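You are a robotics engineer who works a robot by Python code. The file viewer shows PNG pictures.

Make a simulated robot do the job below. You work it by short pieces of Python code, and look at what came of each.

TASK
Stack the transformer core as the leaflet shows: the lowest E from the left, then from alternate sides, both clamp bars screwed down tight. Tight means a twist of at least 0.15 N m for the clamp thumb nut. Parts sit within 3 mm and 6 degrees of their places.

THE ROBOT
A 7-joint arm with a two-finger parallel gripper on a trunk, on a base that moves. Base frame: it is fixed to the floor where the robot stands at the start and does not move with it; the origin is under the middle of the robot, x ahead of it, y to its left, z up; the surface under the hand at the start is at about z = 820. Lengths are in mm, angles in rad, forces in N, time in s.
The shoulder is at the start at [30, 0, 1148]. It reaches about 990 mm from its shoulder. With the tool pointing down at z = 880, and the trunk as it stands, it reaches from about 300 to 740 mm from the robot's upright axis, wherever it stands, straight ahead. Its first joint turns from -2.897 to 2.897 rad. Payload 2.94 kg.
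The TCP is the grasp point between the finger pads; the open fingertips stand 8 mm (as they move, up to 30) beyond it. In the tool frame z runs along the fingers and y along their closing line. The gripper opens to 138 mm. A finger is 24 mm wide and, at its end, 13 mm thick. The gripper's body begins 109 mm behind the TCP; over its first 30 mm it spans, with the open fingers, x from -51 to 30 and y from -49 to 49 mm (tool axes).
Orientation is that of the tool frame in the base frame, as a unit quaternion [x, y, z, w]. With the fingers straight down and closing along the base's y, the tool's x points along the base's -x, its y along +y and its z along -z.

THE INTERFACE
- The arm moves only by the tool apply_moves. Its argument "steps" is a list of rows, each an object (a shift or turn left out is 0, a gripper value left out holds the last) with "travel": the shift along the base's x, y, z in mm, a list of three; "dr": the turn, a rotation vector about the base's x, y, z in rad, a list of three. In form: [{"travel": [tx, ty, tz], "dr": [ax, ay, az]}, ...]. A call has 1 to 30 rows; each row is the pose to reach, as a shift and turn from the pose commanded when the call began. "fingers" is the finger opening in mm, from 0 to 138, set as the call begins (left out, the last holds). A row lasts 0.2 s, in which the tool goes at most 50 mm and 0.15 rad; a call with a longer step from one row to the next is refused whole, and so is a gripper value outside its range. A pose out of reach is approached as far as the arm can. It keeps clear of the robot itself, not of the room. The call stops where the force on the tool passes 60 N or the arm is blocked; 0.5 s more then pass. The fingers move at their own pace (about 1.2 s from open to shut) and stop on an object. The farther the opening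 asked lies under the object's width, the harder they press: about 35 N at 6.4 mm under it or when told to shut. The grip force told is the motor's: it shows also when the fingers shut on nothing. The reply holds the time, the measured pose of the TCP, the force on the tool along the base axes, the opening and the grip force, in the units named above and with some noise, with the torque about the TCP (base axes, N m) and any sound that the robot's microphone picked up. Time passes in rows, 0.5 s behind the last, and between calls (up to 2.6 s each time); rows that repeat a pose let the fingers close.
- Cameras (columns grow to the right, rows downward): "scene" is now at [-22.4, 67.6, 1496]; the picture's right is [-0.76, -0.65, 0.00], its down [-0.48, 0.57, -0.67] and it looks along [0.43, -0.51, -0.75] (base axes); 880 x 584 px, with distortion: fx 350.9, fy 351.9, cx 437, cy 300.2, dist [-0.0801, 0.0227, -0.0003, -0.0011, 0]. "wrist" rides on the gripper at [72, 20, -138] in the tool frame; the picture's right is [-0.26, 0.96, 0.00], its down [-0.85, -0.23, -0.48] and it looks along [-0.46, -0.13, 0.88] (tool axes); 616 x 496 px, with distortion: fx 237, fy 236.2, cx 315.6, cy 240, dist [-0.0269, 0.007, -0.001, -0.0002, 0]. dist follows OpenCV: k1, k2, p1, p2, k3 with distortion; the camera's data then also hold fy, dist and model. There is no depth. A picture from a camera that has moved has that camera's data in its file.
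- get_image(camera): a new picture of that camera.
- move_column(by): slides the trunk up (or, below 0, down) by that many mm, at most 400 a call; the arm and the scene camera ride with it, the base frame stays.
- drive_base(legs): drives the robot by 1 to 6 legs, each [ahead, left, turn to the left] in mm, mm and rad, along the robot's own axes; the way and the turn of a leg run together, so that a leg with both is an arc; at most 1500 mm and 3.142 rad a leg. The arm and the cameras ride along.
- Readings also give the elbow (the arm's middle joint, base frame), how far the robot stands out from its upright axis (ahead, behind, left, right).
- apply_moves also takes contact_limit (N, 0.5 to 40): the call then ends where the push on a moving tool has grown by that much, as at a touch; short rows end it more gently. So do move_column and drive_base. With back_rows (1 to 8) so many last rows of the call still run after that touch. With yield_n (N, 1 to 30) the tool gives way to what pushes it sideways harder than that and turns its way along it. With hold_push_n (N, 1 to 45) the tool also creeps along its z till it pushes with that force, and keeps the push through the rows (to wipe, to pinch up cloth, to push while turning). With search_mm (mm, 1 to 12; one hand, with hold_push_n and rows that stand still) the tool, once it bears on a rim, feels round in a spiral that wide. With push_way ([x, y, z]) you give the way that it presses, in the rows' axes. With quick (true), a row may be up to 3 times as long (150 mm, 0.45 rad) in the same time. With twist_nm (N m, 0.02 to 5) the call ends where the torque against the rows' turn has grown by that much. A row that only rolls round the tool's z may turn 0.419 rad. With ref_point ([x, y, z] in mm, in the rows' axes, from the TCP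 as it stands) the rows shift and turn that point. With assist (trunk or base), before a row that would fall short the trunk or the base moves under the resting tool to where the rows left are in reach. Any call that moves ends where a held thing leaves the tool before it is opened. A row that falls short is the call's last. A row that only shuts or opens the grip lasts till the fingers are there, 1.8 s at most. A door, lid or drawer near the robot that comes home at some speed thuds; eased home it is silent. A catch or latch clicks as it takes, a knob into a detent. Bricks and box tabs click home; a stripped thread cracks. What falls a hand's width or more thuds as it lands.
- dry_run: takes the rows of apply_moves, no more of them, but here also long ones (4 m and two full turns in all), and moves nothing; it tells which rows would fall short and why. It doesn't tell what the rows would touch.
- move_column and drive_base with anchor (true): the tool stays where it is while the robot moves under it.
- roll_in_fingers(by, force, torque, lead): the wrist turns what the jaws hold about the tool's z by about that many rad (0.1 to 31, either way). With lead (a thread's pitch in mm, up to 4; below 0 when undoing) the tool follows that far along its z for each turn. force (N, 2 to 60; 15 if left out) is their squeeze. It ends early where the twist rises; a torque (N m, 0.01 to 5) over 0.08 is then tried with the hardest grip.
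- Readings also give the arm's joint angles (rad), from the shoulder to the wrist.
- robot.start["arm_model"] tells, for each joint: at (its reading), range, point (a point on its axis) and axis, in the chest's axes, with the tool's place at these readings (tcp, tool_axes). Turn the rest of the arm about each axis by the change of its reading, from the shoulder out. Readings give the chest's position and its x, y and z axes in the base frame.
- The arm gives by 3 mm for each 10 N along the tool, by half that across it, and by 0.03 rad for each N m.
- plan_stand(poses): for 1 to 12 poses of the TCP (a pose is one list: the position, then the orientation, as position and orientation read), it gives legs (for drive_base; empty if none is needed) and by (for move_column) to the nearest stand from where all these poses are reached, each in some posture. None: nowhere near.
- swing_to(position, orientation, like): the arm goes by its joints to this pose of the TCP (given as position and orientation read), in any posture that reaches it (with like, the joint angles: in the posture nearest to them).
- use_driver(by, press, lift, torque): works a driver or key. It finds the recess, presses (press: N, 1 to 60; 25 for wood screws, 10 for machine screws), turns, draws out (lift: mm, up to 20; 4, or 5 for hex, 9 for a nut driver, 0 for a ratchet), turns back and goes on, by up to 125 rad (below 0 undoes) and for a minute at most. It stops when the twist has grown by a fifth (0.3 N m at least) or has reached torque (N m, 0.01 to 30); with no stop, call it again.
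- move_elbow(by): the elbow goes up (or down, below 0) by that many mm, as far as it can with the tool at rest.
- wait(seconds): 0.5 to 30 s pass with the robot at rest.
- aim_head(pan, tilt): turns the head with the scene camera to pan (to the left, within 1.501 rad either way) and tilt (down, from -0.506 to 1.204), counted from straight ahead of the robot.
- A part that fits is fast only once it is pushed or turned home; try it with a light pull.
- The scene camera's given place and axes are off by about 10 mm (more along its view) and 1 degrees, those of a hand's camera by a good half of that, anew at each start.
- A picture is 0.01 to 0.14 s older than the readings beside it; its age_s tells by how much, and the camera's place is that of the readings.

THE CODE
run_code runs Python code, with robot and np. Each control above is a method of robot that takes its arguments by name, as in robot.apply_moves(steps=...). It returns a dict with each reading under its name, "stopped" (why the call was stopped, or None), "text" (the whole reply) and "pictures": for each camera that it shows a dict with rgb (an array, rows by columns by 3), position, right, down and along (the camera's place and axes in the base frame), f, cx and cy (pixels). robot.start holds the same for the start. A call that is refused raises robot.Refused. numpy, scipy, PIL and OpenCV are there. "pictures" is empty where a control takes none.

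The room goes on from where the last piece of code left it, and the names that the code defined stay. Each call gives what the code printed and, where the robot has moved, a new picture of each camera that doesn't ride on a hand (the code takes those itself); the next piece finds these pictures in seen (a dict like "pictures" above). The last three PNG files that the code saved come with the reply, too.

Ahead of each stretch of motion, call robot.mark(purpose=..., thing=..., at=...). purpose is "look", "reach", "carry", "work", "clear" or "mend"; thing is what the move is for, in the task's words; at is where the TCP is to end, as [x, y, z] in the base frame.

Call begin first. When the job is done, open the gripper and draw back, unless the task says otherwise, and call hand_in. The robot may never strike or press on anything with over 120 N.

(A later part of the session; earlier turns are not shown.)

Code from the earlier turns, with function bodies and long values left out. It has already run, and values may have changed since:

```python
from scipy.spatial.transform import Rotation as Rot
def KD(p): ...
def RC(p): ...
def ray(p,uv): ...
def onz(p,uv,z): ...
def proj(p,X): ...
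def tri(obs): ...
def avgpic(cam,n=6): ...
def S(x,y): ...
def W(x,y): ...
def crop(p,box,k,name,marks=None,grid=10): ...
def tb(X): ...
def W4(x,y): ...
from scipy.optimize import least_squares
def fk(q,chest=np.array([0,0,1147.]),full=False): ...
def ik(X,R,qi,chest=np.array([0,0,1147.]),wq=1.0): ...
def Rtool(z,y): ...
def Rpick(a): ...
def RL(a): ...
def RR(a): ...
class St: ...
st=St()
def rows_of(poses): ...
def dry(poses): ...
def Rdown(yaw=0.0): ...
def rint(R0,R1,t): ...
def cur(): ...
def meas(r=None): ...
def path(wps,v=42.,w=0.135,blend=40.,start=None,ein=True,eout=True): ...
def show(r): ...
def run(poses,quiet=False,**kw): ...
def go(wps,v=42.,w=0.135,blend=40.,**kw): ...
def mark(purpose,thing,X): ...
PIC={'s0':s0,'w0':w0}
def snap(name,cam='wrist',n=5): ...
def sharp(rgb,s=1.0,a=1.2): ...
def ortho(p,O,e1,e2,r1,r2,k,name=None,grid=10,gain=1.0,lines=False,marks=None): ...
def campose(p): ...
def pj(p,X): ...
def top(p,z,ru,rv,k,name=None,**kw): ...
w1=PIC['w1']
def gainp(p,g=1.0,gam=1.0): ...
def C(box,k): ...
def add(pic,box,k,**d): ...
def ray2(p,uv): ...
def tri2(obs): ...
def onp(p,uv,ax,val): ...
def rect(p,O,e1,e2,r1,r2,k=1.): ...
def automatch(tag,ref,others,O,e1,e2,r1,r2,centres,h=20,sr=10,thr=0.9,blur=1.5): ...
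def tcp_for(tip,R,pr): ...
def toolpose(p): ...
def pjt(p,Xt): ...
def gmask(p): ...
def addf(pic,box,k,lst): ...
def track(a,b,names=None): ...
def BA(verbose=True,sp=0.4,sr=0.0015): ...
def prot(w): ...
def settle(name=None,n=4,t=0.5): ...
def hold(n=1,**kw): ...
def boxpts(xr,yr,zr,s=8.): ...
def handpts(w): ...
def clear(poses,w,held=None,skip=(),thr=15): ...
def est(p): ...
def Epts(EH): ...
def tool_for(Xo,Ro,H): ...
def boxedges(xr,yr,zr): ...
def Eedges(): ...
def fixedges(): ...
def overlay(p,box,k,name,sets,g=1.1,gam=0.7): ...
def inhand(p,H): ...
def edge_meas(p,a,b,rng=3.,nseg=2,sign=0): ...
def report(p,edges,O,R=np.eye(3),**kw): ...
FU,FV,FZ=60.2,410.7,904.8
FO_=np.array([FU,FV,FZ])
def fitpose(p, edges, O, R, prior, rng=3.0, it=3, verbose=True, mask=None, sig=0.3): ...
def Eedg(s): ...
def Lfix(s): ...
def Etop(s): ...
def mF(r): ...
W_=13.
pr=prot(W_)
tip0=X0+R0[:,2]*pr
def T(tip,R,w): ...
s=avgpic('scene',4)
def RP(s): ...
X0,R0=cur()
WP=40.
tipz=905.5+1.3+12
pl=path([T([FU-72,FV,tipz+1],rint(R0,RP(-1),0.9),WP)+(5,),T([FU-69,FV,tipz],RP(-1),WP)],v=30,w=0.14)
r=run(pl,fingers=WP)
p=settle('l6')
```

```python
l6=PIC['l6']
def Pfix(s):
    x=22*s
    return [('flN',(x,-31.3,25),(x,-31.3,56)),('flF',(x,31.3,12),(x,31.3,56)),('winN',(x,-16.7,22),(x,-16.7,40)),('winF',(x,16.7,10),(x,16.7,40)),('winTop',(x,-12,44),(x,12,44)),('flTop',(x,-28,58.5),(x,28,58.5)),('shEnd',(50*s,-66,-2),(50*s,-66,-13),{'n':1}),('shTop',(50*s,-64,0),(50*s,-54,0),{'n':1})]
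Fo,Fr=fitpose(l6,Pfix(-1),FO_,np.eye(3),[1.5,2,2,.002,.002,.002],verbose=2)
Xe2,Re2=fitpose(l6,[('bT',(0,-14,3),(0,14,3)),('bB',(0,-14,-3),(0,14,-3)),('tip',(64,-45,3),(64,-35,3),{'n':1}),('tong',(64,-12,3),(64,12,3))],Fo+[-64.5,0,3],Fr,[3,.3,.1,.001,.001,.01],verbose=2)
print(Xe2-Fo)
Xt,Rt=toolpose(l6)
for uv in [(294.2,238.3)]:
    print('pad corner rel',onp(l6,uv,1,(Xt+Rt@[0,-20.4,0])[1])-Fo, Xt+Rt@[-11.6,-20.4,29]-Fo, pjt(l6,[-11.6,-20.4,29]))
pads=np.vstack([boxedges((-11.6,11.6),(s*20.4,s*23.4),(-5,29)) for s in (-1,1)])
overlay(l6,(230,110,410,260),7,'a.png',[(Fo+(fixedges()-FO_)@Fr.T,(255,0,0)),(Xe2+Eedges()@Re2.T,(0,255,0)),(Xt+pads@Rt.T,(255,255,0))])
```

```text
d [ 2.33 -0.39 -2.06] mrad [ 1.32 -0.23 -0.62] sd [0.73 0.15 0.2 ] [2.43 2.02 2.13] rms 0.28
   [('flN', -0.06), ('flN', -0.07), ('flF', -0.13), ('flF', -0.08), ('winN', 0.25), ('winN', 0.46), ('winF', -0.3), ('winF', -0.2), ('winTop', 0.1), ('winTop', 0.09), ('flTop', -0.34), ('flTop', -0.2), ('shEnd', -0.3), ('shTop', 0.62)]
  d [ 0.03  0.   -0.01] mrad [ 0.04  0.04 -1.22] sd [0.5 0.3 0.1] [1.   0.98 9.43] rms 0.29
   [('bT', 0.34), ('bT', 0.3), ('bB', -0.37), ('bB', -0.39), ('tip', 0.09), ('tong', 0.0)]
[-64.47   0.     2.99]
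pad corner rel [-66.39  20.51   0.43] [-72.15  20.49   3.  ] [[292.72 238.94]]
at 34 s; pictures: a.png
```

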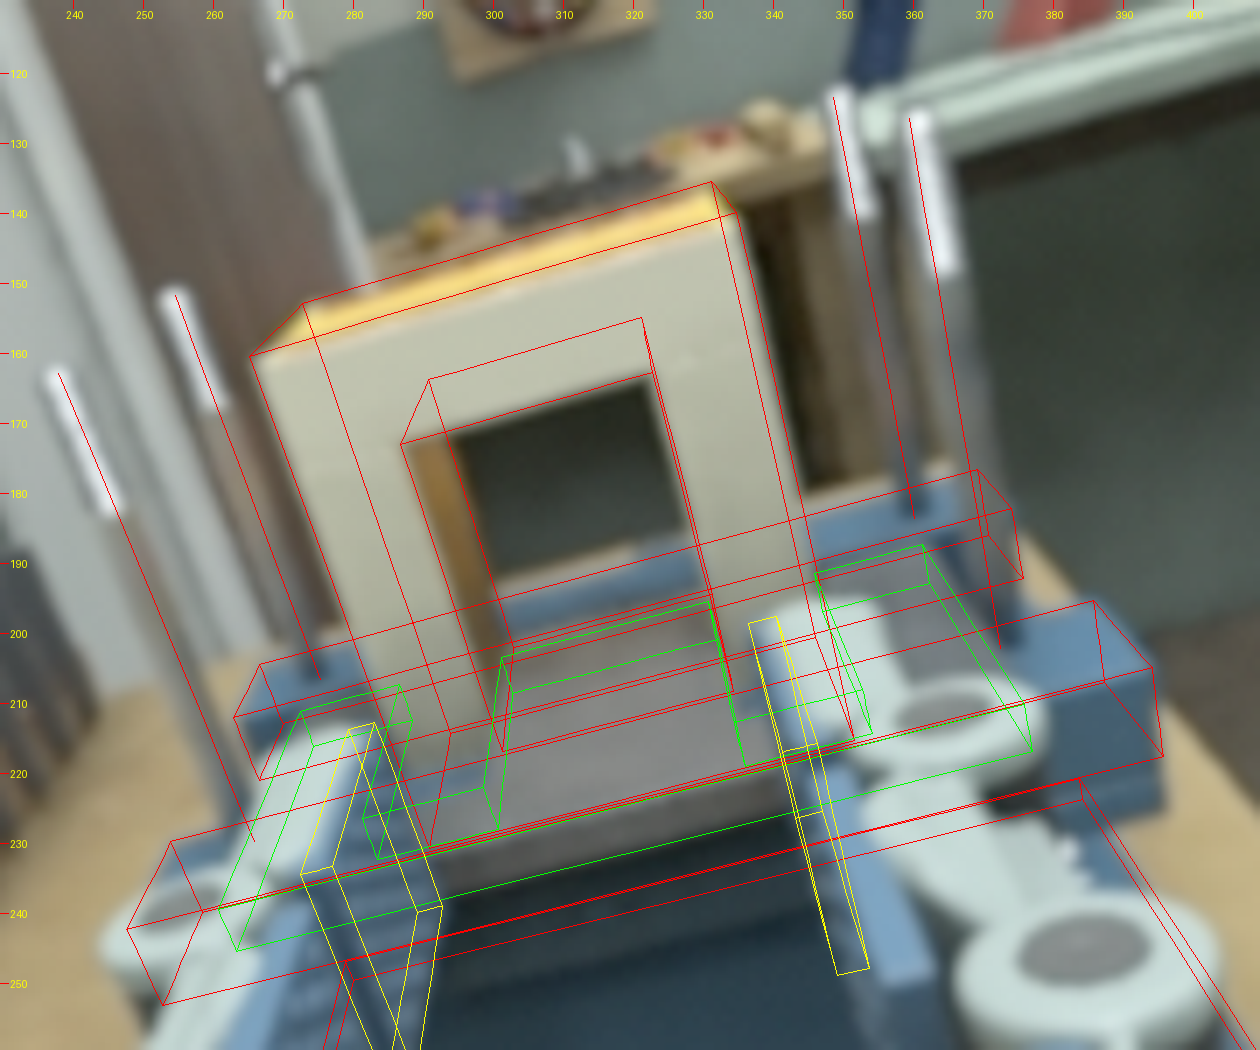

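```python
mark('work','first E',tcp_for([FU-40,FV,tipz-0.7],RP(-1),prot(WP)))
r=go([T([FU-66,FV,tipz-0.7],RP(-1),WP)+(2,),T([FU-40,FV,tipz-0.7],RP(-1),WP)],v=6,contact_limit=6)
p=settle('l7');print(mF(st.last))
s=avgpic('scene',4);PIC['sl7']=s
overlay(p,(200,90,440,290),5,'a.png',[(FO_+[-40,0,3]+Eedges(),(0,255,0))])
overlay(s,(395,275,475,350),14,'b.png',[(FO_+[-40,0,3]+Eedges(),(0,255,0))])
```

```text
t 35.7 X [ -9.95 409.85 917.9 ] dX [-0.16 -0.85 -0.2 ] dR [0.002, -0.006, 0.001] F [ 0.26 -0.18  0.7 ] T [ 0.03 -0.   -0.03] open 40.2 grip 0.1 stop None
   | joints allow a turn about the tool's z of: [4.363, -2.793]
l7 tool [ -9.65 409.79 917.38] tool-cmd [ 0.14 -0.91 -0.72] rot mrad [ 1.28 -4.    1.6 ] read-cmd [ 0.26 -0.91 -0.1 ] F [-0.06 -0.42 -0.2 ] T [ 0.    0.03 -0.01] open 40.2 grip 0.0
[-0.34  0.1  -0.03]
at 36 s; pictures: scene, a.png, b.png
```

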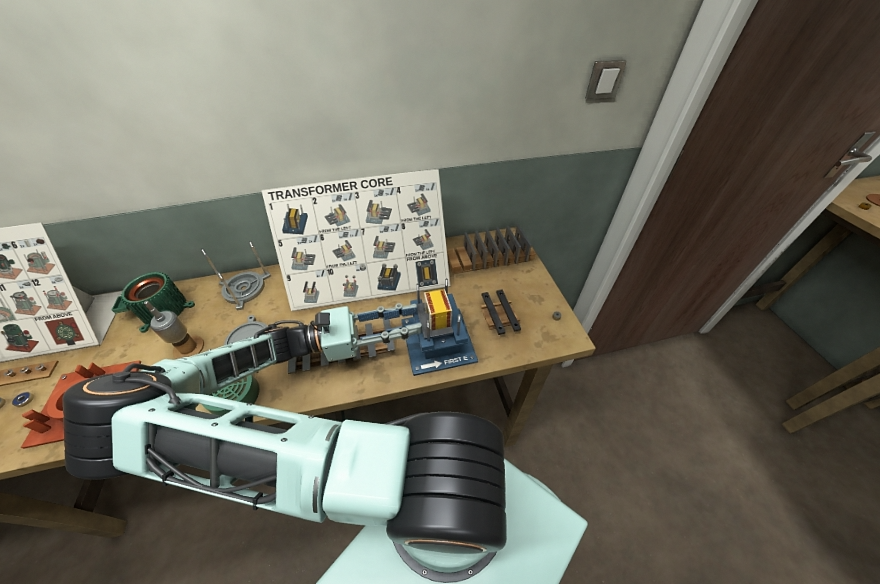

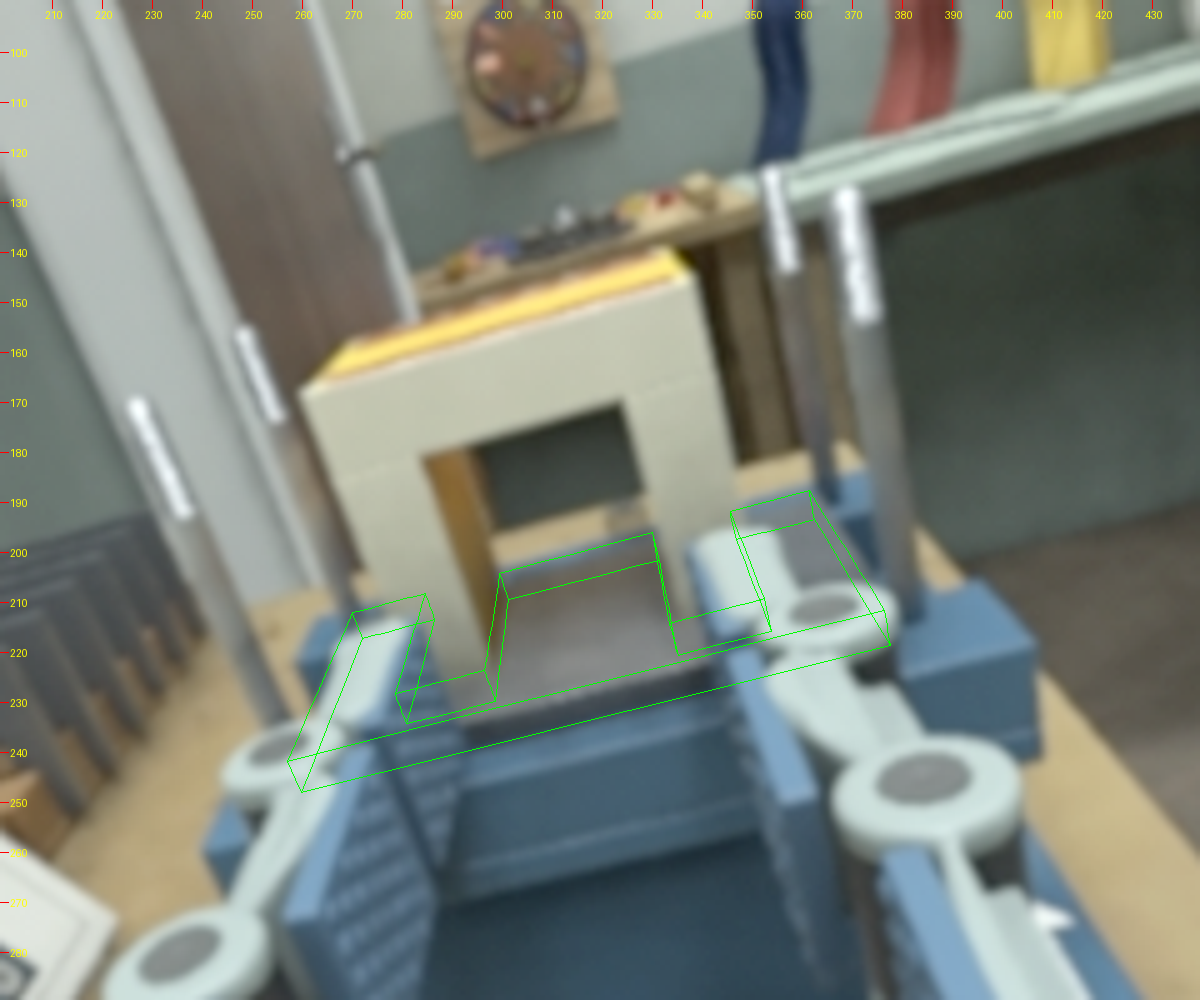

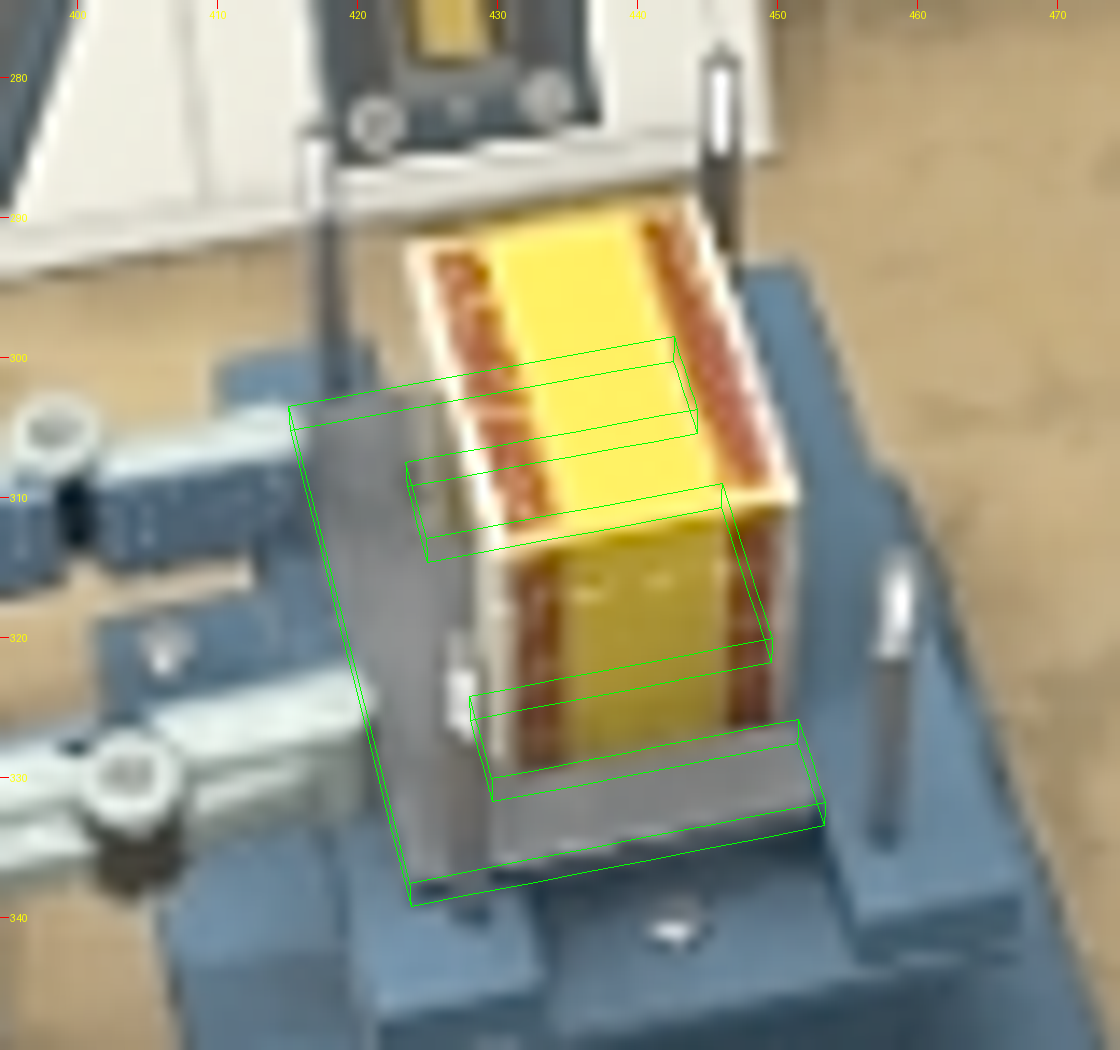

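```python
f=C((200,90),5);l7=PIC['l7']
def symfit(p,a,b):
    s=least_squares(lambda x:np.r_[pjt(p,[x[0],x[1],x[2]])[0]-a,pjt(p,[x[0],-x[1],x[2]])[0]-b],[15,30,0]);return s.x,s.fun
print('knuckle1',symfit(l7,f(824,608),f(280,746)))
print('knuckle2',symfit(l7,f(925,778),f(181,955)))
print('k1 rim',symfit(l7,f(897,603),f(221,775)),symfit(l7,f(757,628),f(343,735)))
print('tip outer',symfit(l7,f(778,530),f(340,650)),'tip inner',symfit(l7,f(688,545),f(421,617)))
f=C((375,5),6)
IB={1:[(86,502),(169,480),(157,915),(91,932)],2:[(317,392),(406,368),(345,839),(276,857)],3:[(504,347),(596,323),(493,805),(423,823)],4:[(689,291),(784,265),(642,765),(570,783)],5:[(904,227),(1002,199),(811,721),(736,740)],6:[(1157,130),(1264,101),(1000,659),(925,678)],7:[(1352,80),(1462,48),(1147,626),(1070,645)]}
IP={}
for k,v in IB.items():
    P=np.array([onp(w1,f(*a),2,837.8) for a in v])+[-0.5,0,0];c=P.mean(0);d=(P[2]+P[3]-P[0]-P[1])/2
    IP[k]=c;print(k,c,'len %.1f yaw %.3f'%(np.linalg.norm(d),-d[0]/d[1]),'w %.1f'%((P[0]+P[3]-P[1]-P[2])[0]/2))
```

```text
knuckle1 (array([12.16, 34.2 , -6.18]), array([-0.01, -0.03,  0.01,  0.04]))
knuckle2 (array([ 11.72,  35.37, -46.48]), array([ 0.06,  0.25, -0.06, -0.27]))
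k1 rim (array([10.9 , 42.41, -7.3 ]), array([ 0.02,  0.09, -0.03, -0.1 ])) (array([11.61, 26.11, -6.11]), array([ 0.04,  0.17, -0.05, -0.18]))
tip outer (array([ 9.18, 34.14, 30.97]), array([ 0.11,  0.43, -0.12, -0.45])) tip inner (array([ 9.98, 20.95, 33.04]), array([ 0.04,  0.13, -0.04, -0.14]))
1 [-50.4 445.8 837.8] len 95.7 yaw 0.001 w 16.2
2 [-94.69 438.53 837.8 ] len 96.0 yaw 0.002 w 16.5
3 [-129.63  440.02  837.8 ] len 95.6 yaw -0.002 w 16.6
4 [-163.49  439.7   837.8 ] len 95.7 yaw 0.004 w 16.8
5 [-201.47  439.74  837.8 ] len 95.9 yaw 0.005 w 16.9
6 [-242.55  436.75  837.8 ] len 95.8 yaw -0.004 w 17.0
7 [-274.6   438.36  837.8 ] len 95.6 yaw -0.002 w 16.9
at 36 s; pictures: none, as the robot has not moved
```

```python
def RD(s): return Rtool([0,0,-1],[0,-s,0])   # hand down, closing along v, camera on side s of the fixture
print(RD(1))
WI=108.;OFFI=14.3
def I_tcp(c,s,ztip): return np.array([c[0]+s*OFFI,c[1],ztip+23.7])
Xp=I_tcp(IP[2],1,832.6)+[0,0,30]
X0,R0=cur()
pl=path([(X0+[-22,0,6],R0,12),([-70,425,945],rint(R0,RD(1),0.55),60),(Xp+[0,0,25],RD(1),25),(Xp,RD(1))])
clear(pl[1:],WI,thr=30)
mark('reach','first I bar',Xp-[0,0,30])
r=run(pl,fingers=WI)
p=settle('i1');print(r['joint angles'])
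Iedges=boxedges((-8,8),(-48,48),(-3,3))
overlay(p,(170,110,470,330),4.5,'a.png',[(IP[k]-[0,0,3]+Iedges,(0,255,0)) for k in IP])
```

```text
[[ 1.  0.  0.]
 [ 0. -1.  0.]
 [ 0.  0. -1.]]
clear: {'shelf': (15.3, 0, 'hand'), 'Irest': (26.6, 13, 'hand'), 'stud-1-1': (27.1, 0, 'hand'), 'stud-1+1': (27.1, 0, 'hand')} 14 rows
t 39.6 X [-80.2  440.01 886.3 ] dX [ 0.18  1.49 -0.  ] dR [0.0, 0.0, 0.003] F [0.6 0.2 0. ] T [-0.01  0.01  0.02] open 108.6 grip 0.1 stop None
   | joints allow a turn about the tool's z of: [5.411, -2.443]
i1 tool [-80.37 439.06 887.01] tool-cmd [0.02 0.53 0.71] rot mrad [ 0.97 -0.11  3.49] read-cmd [0.38 1.39 0.2 ] F [ 0.98 -0.14  1.  ] T [ 0.01 -0.01 -0.02] open 108.6 grip 0.1
[0.152, 0.564, -0.408, 2.075, 0.398, 0.578, -1.77]
at 40 s; pictures: scene, a.png
```

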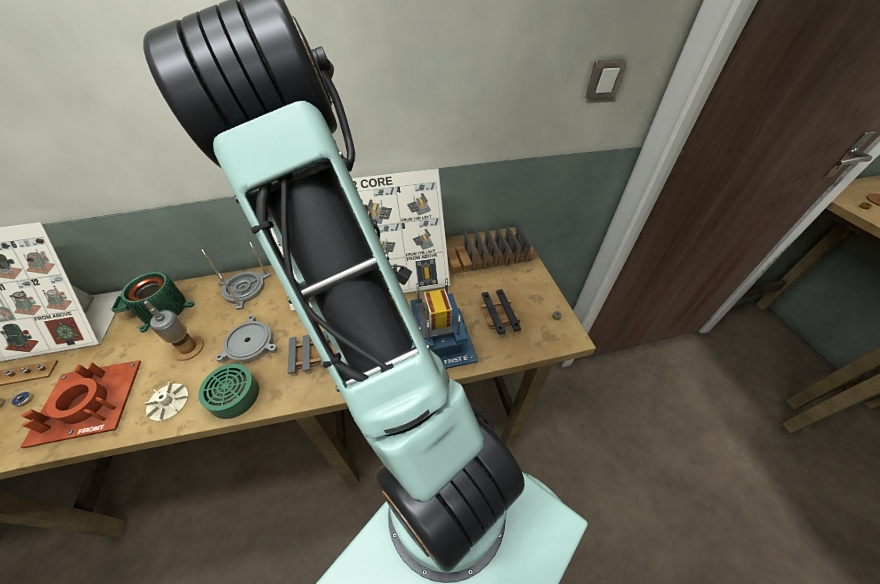

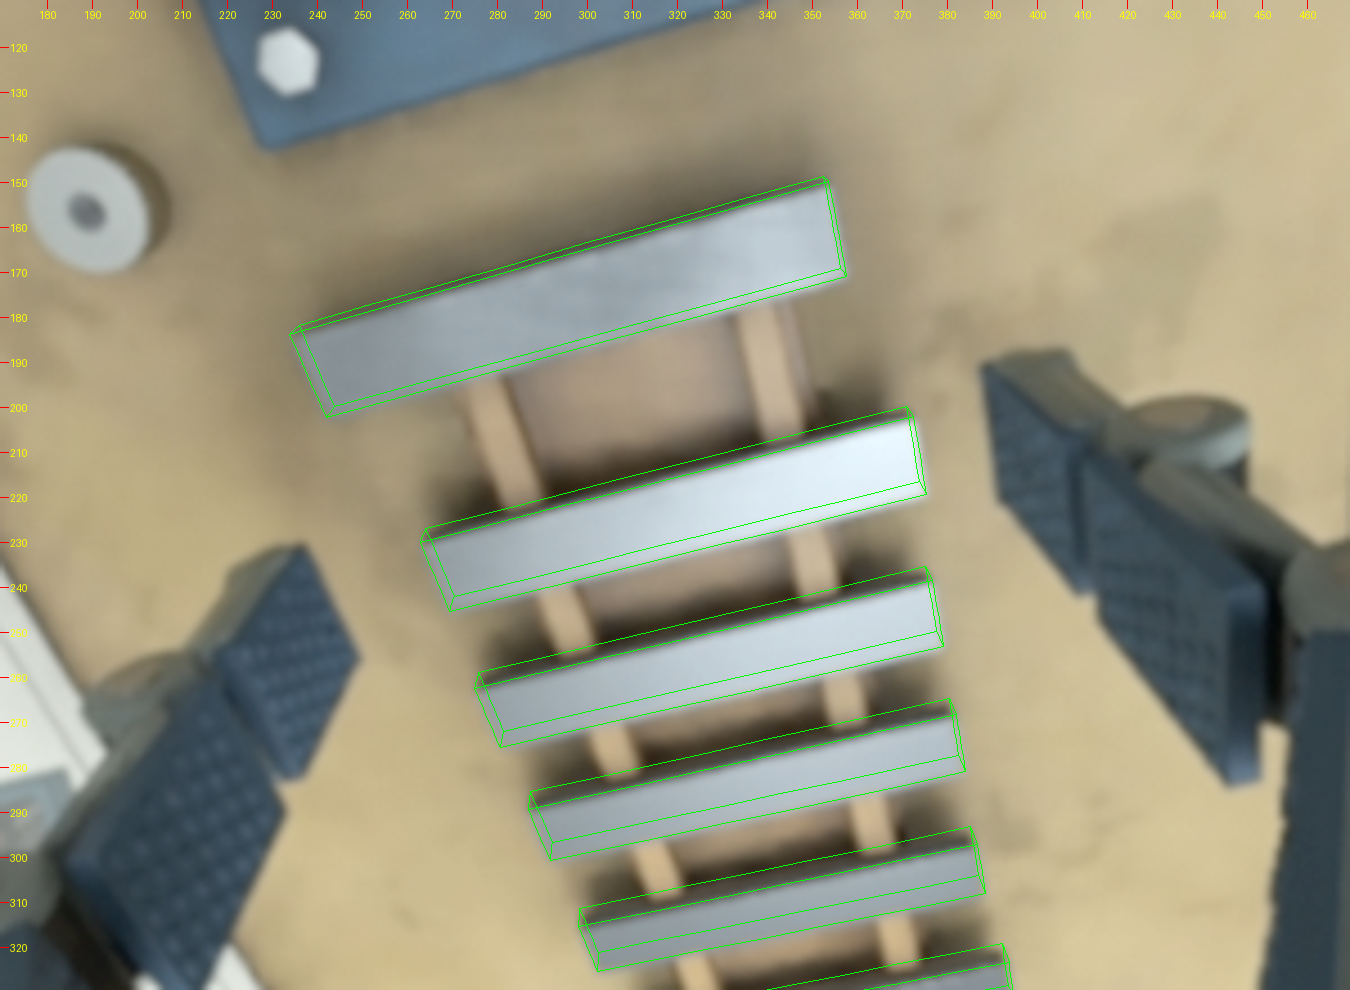

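```python
Itop=[('a',(8,-42,3),(8,42,3),{'n':4}),('b',(-8,-42,3),(-8,42,3),{'n':4}),('e1',(-6,-48,3),(6,-48,3),{'n':1}),('e2',(-6,48,3),(6,48,3),{'n':1})]
p=PIC['i1']
Ifit={}
for k in range(1,6):
    Ifit[k]=fitpose(p,Itop,IP[k]-[0,0,3],np.eye(3),[2,2,.7,.002,.002,.02],verbose=2 if k==2 else 1,rng=2)
off=toolpose(p)[0]-cur()[0]
c=Ifit[2][0]-off;print(c)
```

```text
d [-0.57 -0.08 -0.34] mrad [-0.04 -0.08  0.04] sd [0.14 0.18 0.5 ] [2.   2.   4.08] rms 0.14
  d [-0.39 -0.1  -0.1 ] mrad [-0.06  0.18  1.27] sd [0.26 0.21 0.52] [2.   2.01 4.9 ] rms 0.16
   [('a', -0.15), ('a', -0.2), ('a', -0.19), ('a', -0.04), ('b', 0.23), ('b', 0.16), ('b', 0.14), ('b', 0.1), ('e1', 0.12), ('e2', -0.14)]
  d [-0.43  0.1   0.19] mrad [-0.02  0.31  2.05] sd [0.38 0.21 0.53] [1.99 2.03 6.64] rms 0.22
  d [-0.59  0.59  0.08] mrad [-0.02  0.33  3.56] sd [0.48 0.23 0.54] [1.99 2.04 7.75] rms 0.21
  d [-0.73  0.13  0.28] mrad [-0.03  0.35 -0.11] sd [0.63 0.23 0.57] [1.99 2.04 9.59] rms 0.27
[-95.1  437.89 833.99]
at 40 s; pictures: none, as the robot has not moved
```

```python
Xg=I_tcp([-95.1,437.9],1,832.3)
r=go([(Xg,RD(1))],v=14)
r=hold(1,fingers=89)
p=settle('i2')
Xi_,Ri_=fitpose(p,Itop[:2],Ifit[2][0],np.eye(3),[2,.3,.5,.002,.002,.02],verbose=2,rng=2)
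Xt,Rt=toolpose(p);print('in hand',Rt.T@(Xi_-Xt))
overlay(p,(190,150,450,310),5,'a.png',[(Xi_+Iedges@Ri_.T,(0,255,0))])
```

```text
t 41.6 X [-81.7  437.51 855.2 ] dX [-0.9  -0.39 -0.8 ] dR [0.002, -0.001, 0.003] F [-0.04  0.22 -0.5 ] T [ 0.06 -0.02  0.  ] open 108.6 grip 0.0 stop None
   | joints allow a turn about the tool's z of: [5.411, -2.618]
t 42.7 X [-81.62 437.57 855.4 ] dX [-0.82 -0.33 -0.6 ] dR [0.0, 0.0, 0.003] F [-0.62  0.16 -0.3 ] T [-0.03 -0.02  0.01] open 96.0 grip 34.6 stop None
   | mean force: [0.02, -0.03, 0.42]
   | joints allow a turn about the tool's z of: [5.411, -2.618]
i2 tool [-81.71 437.1  854.58] tool-cmd [-0.91 -0.8  -1.42] rot mrad [0.83 0.85 3.96] read-cmd [-0.82 -0.33 -0.5 ] F [-0.82 -0.74  0.1 ] T [-0.05 -0.01 -0.02] open 96.0 grip 33.3
  d [0.57 0.   0.05] mrad [0.01 0.09 4.01] sd [0.27 0.3  0.48] [2.   1.99 3.95] rms 0.06
   [('a', -0.06), ('a', -0.08), ('a', -0.07), ('a', 0.01), ('b', 0.08), ('b', 0.05), ('b', 0.04), ('b', 0.03)]
in hand [-12.79  -1.36  19.84]
at 43 s; pictures: scene, a.png
```

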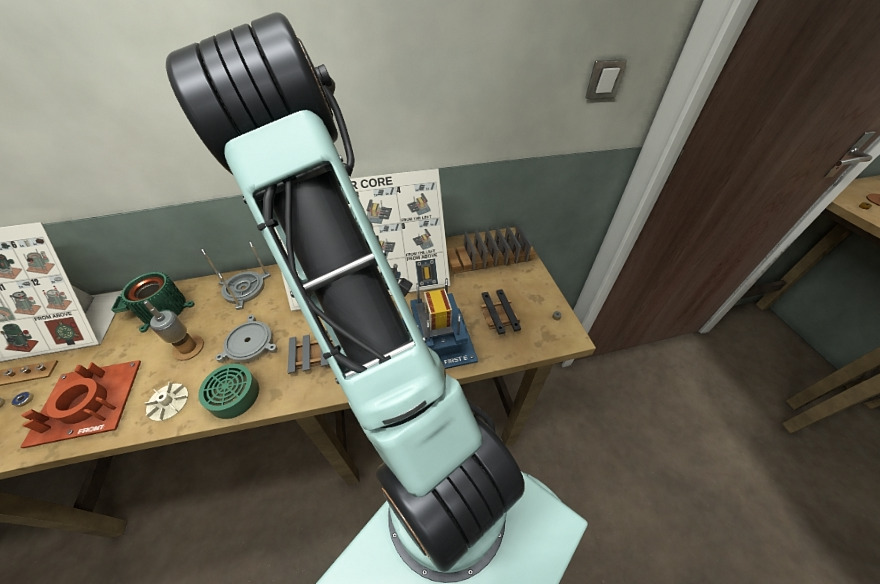

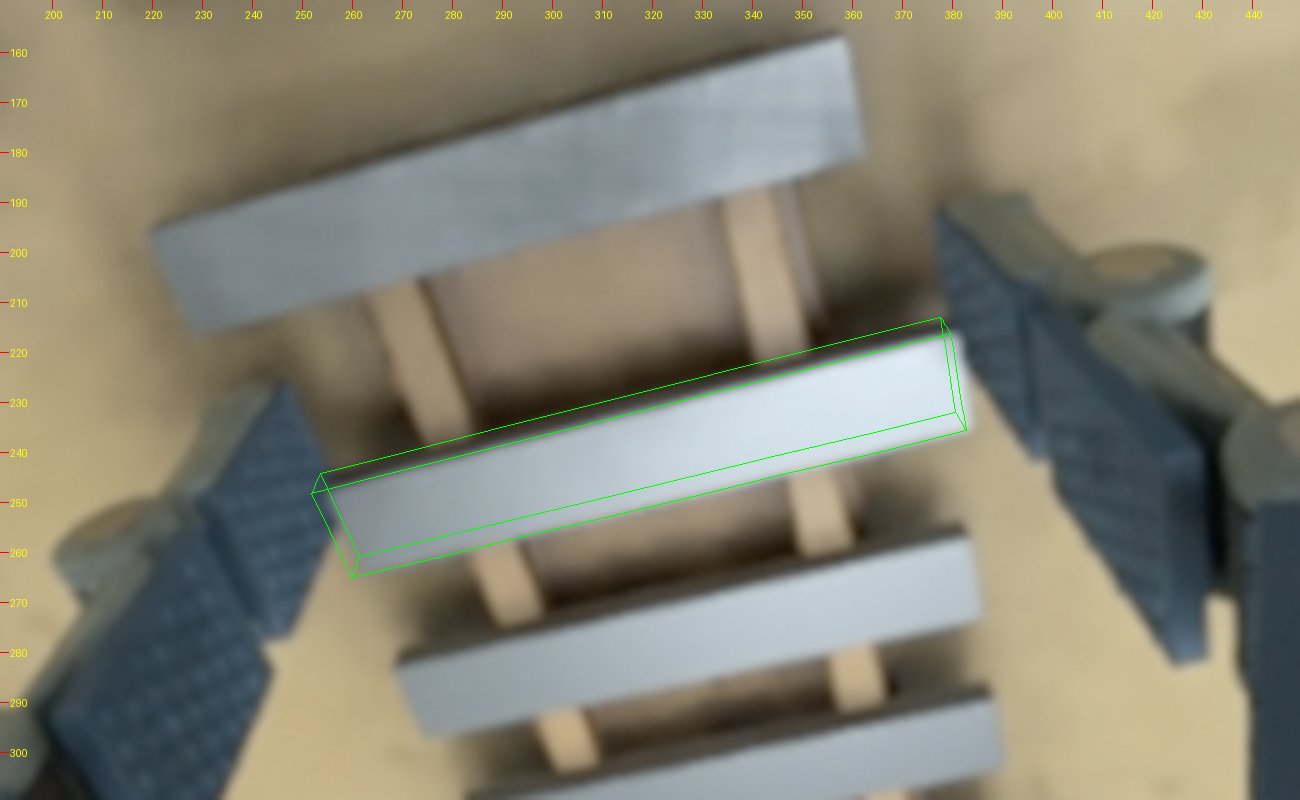

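```python
IH=np.array([-13.2,0,20.5])
X0,R0=cur()
def I_at(s,du,z,dv=0,H=None):
    H=IH if H is None else H
    return np.array([FU+s*(32+du),FV+dv,z])-RD(s)@H
Xq=I_at(1,15,FZ+3+6)
pl=path([(X0+[0,0,40],R0,20),([-45,420,1030],R0,50),(Xq+[0,0,105],R0,45),(Xq,R0)],v=40)
clear(pl,96,IH+boxpts((-8,8),(-48,48),(-3,3)),thr=25)
mark('carry','first I bar',I_at(1,2,FZ+3))
r=run(pl)
p=settle('i3');print(r['joint angles'])
Xt,Rt=toolpose(p)
overlay(p,(190,130,450,350),5,'a.png',[(Xt+(IH+Iedges)@Rt.T,(0,255,0)),(fixedges(),(255,0,0))])
crop(gainp(p,1.1,0.7),(190,130,450,350),5,'b.png')
```

```text
clear: {'table': (19.7, 0, 'hand'), 'shelf': (9.3, 12, 'hand'), 'coil': (17.2, 10, 'held'), 'Irest': (0.7, 0, 'hand'), 'stud+1-1': (4.8, 10, 'held'), 'stud+1+1': (4.9, 10, 'held')} 13 rows
t 46.4 X [119.63 410.82 934.7 ] dX [-0.77  0.12  0.4 ] dR [0.002, -0.001, 0.003] F [-0.66 -0.12 -0.5 ] T [0.02 0.02 0.02] open 96.0 grip 34.0 stop None
   | joints allow a turn about the tool's z of: [5.934, -2.094]
i3 tool [119.57 410.12 934.07] tool-cmd [-0.83 -0.58 -0.23] rot mrad [2.7  0.18 3.07] read-cmd [-0.75  0.26  0.5 ] F [-0.54  0.22 -0.9 ] T [-0.03 -0.01  0.03] open 96.0 grip 33.9
[0.51, 0.459, -0.564, 2.094, 0.382, 0.686, -2.253]
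at 47 s; pictures: scene, a.png, b.png
```

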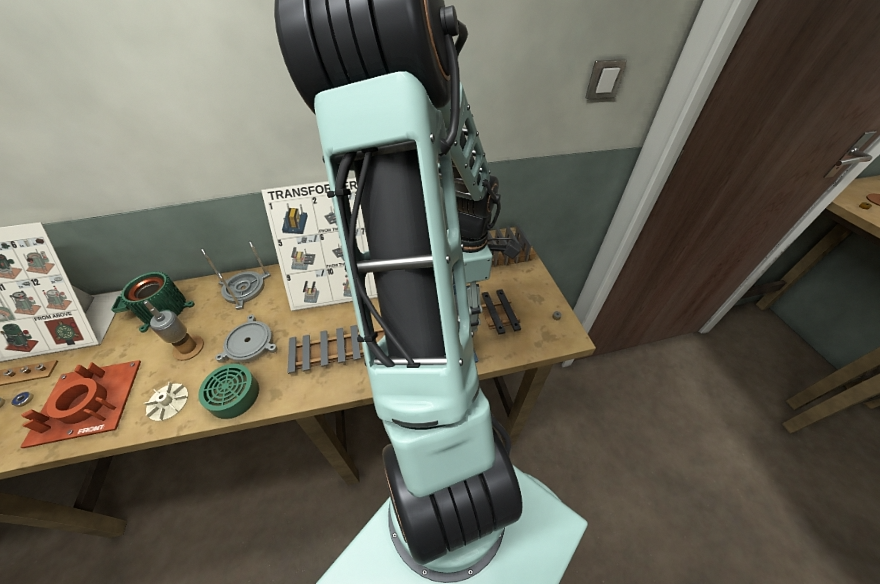

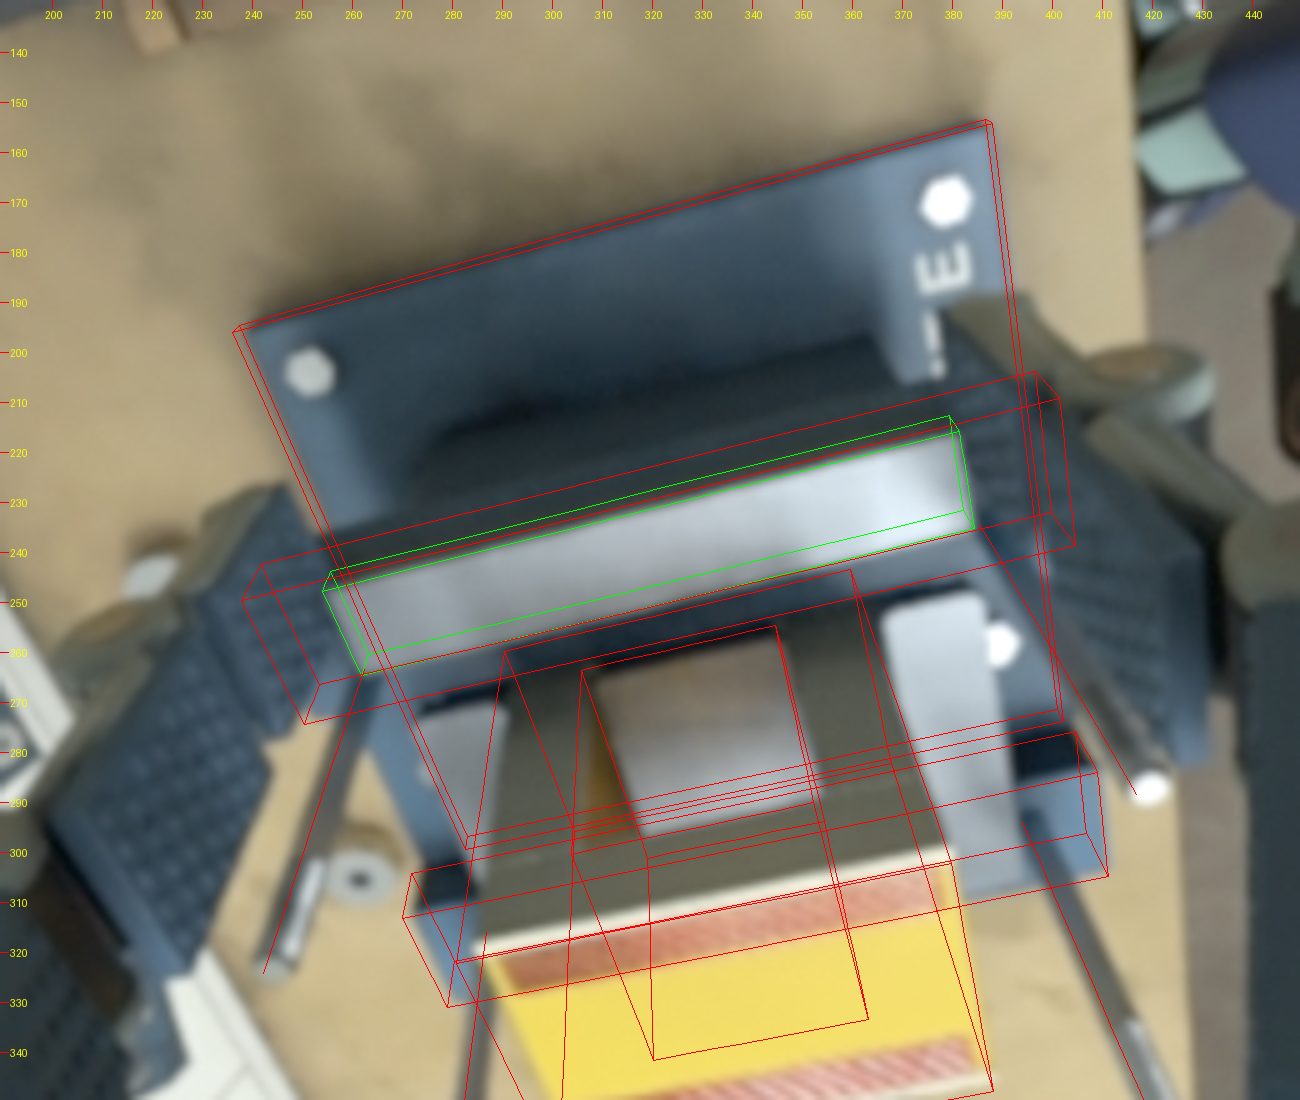

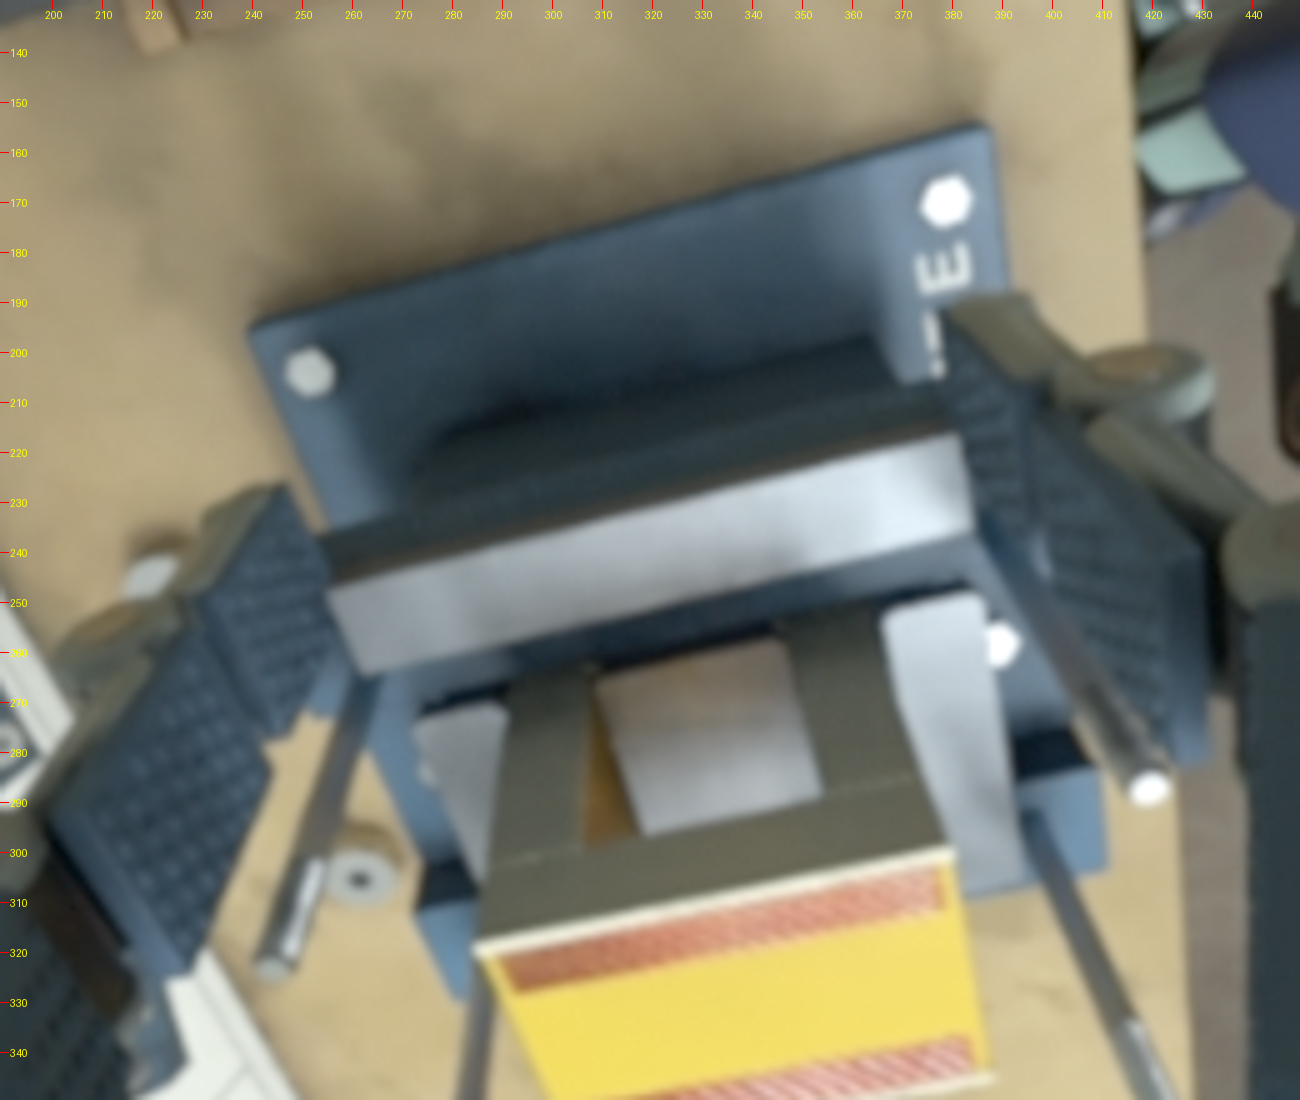

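```python
SV=51.7;SR=3.0
def studedges(p,su,sv,z0,z1,n=2):
    o,_=campose(p);c=np.array([32*su,SV*sv,0.]);d=(o-FO_-c)[:2];L=np.linalg.norm(d);d/=L;t=np.array([-d[1],d[0]]);al=SR/L
    out=[]
    for k in (-1,1):
        q=c[:2]+SR*(d*al+k*t*np.sqrt(1-al*al));out.append(('st%+d%+d%+d'%(su,sv,k),(*q,z0),(*q,z1),{'n':n}))
    return out
HV=31.0;HU=22.6;HT=58.0
def Tfix(p,s,z0=8):
    return [('flN',(HU*s,-HV,z0+3),(HU*s,-HV,55)),('flF',(HU*s,HV,z0+3),(HU*s,HV,55)),('topN',(-10,-HV,HT),(10,-HV,HT)),('topF',(-10,HV,HT),(10,HV,HT)),('flTop',(HU*s,-27,HT),(HU*s,27,HT),{'n':3}),('flTop2',(-HU*s,-27,HT),(-HU*s,27,HT),{'n':3,'w':.5})]+studedges(p,s,1,z0+6,44)+studedges(p,-s,-1,z0,44)+studedges(p,-s,1,max(z0,20),44)
p=PIC['i3']
Fo,Fr=fitpose(p,Tfix(p,1),FO_,np.eye(3),[1.5,1.5,1,.002,.002,.004],verbose=2)
Xt,Rt=toolpose(p)
Xi_,Ri_=fitpose(p,Itop,Xt+Rt@IH,Rt@RD(1).T,[1,1,.4,.002,.002,.01],verbose=2,rng=2)
print('I rel',Fr.T@(Xi_-Fo),Rot.from_matrix(Fr.T@Ri_).as_rotvec()*1e3)
Xe2,Re2=fitpose(p,[('tipN',(64,-45,3),(64,-35,3),{'n':1}),('tipF',(64,35,3),(64,45,3),{'n':1}),('tong',(64,-12,3),(64,12,3)),('sideN',(22,-48,3),(58,-48,3)),('back',(0,-46,3),(0,-36,3),{'n':1})],Fo+[-40,0,3],Fr,[2,1,.05,.001,.001,.01],verbose=2)
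print('E rel',Xe2-Fo)
overlay(p,(190,190,450,380),5,'a.png',[(Xi_+Iedges@Ri_.T,(0,255,0)),(Fo+(fixedges()-FO_)@Fr.T,(255,0,0))])
```

```text
d [-0.26 -1.08 -0.8 ] mrad [-1.36  1.03  3.04] sd [0.29 0.15 0.33] [2.51 2.33 3.1 ] rms 0.63
   [('flN', 0.2), ('flN', -0.53), ('flF', 0.96), ('flF', 1.44), ('topN', 0.69), ('topN', 0.5), ('flTop', -0.13), ('flTop', -0.13), ('flTop', -0.14), ('flTop2', 0.71), ('flTop2', 1.02), ('flTop2', 0.92), ('st+1+1-1', -0.62), ('st+1+1-1', -0.39), ('st+1+1+1', 0.29), ('st+1+1+1', 0.32), ('st-1-1-1', -0.08), ('st-1-1-1', 0.05), ('st-1-1+1', 0.66), ('st-1-1+1', 0.95), ('st-1+1-1', -0.77), ('st-1+1-1', -0.66), ('st-1+1+1', 0.23), ('st-1+1+1', 0.16)]
  d [-0.13 -0.05 -0.11] mrad [-0.13  0.25 -0.58] sd [0.21 0.2  0.35] [1.99 2.02 4.06] rms 0.18
   [('a', -0.13), ('a', -0.16), ('a', -0.18), ('a', -0.12), ('b', 0.13), ('b', 0.21), ('b', 0.28), ('b', 0.09), ('e1', 0.17), ('e2', -0.22)]
I rel [46.29  0.3   9.51] [ 3.92 -0.61 -0.55]
  d [-0.54 -0.8   0.  ] mrad [ 0.    0.01 -1.93] sd [0.15 0.25 0.05] [1.   1.   4.28] rms 0.08
   [('tipN', -0.14), ('tipF', -0.04), ('tong', 0.05), ('tong', 0.09), ('sideN', 0.05), ('sideN', -0.09), ('back', 0.06)]
E rel [-40.54  -0.8    3.  ]
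at 47 s; pictures: a.png
```

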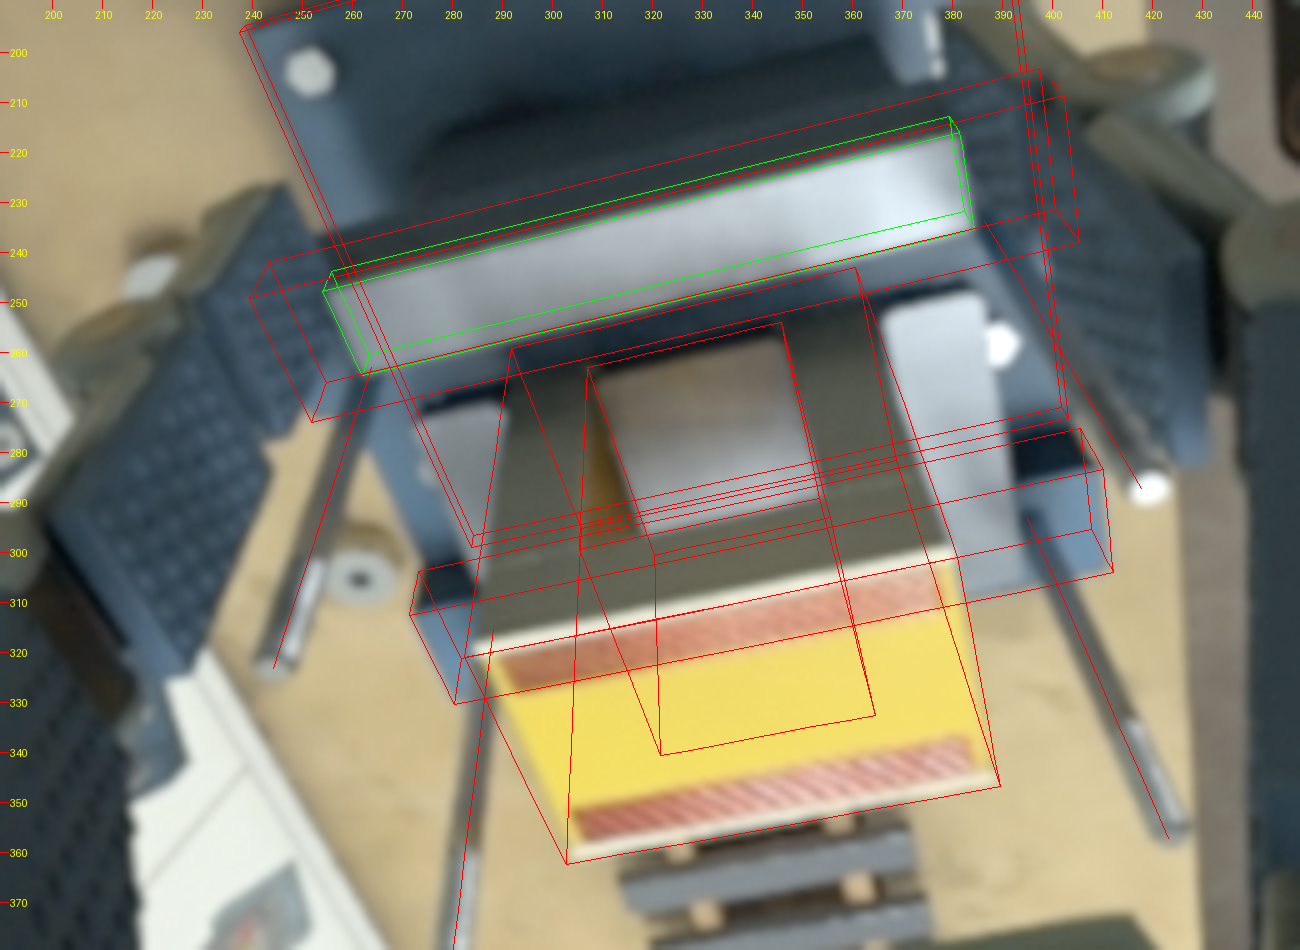

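```python
X0,R0=cur()
r=run([(X0+d,R0) for d in np.array([[-1.5,-.4,-2.5],[-5,-.4,-4],[-9,-.4,-4.5],[-11.5,-.4,-5],[-12.3,-.4,-5.7],[-12.3,-.4,-6.5]])],contact_limit=4)
p=settle('i4');print(mF(st.last))
SR=2.5;HV=30.6;SV=51.9
Fo,Fr=fitpose(p,Tfix(p,1),FO_,np.eye(3),[1.5,1.5,1,.002,.002,.004],verbose=2)
Xt,Rt=toolpose(p)
Xi_,Ri_=fitpose(p,Itop,Xt+Rt@IH,Rt@RD(1).T,[1,1,.4,.002,.002,.01],verbose=1,rng=2)
print('I rel',Fr.T@(Xi_-Fo),Rot.from_matrix(Fr.T@Ri_).as_rotvec()*1e3)
crop(gainp(p,1.1,0.7),(190,170,450,350),5,'b.png')
```

```text
t 48.7 X [108.53 411.58 927.8 ] dX [0. 0. 0.] dR [0.0, 0.0, 0.003] F [-0.44 -0.58 -0.7 ] T [-0.01  0.   -0.02] open 96.0 grip 33.7 stop stopped in row 6: the force on the tool changed by as much as was asked; the commanded pose now lies on the row's line, as far along as the tool got
   | joints allow a turn about the tool's z of: [5.934, -2.094]
   | stopped in row 6: the force on the tool changed by as much as was asked; the commanded pose now lies on the row's line, as far along as the tool got
i4 tool [109.   409.75 929.85] tool-cmd [ 0.47 -1.83  2.05] rot mrad [-1.2   0.97  2.13] read-cmd [-0.14  0.02  0.  ] F [ 1.88 -1.33 -0.4 ] T [-0.05  0.02 -0.09] open 96.0 grip 33.6
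[ 1.71 -0.37  0.22]
  d [ 0.9  -1.65  0.04] mrad [-0.61  0.17 -0.36] sd [0.22 0.14 0.26] [2.01 1.95 2.35] rms 0.47
   [('flN', 0.5), ('flN', -0.48), ('flF', 0.1), ('flF', 0.41), ('topN', 0.52), ('topN', 0.38), ('topF', -0.7), ('topF', -0.16), ('flTop', -0.07), ('flTop', -0.02), ('flTop', -0.01), ('flTop2', 0.89), ('flTop2', 1.09), ('flTop2', 1.02), ('st+1+1-1', -0.17), ('st+1+1-1', -0.08), ('st-1-1-1', 0.39), ('st-1-1-1', 0.51), ('st-1-1+1', -0.15), ('st-1-1+1', 0.02), ('st-1+1-1', -0.07), ('st-1+1-1', 0.1), ('st-1+1+1', -0.23), ('st-1+1+1', -0.26)]
  d [-0.05 -0.06 -0.02] mrad [-0.11  0.34 -0.7 ] sd [0.21 0.18 0.33] [1.99 2.04 4.78] rms 0.22
I rel [34.63  0.6   4.5 ] [-0.71  1.14  1.79]
at 49 s; pictures: scene, b.png
```

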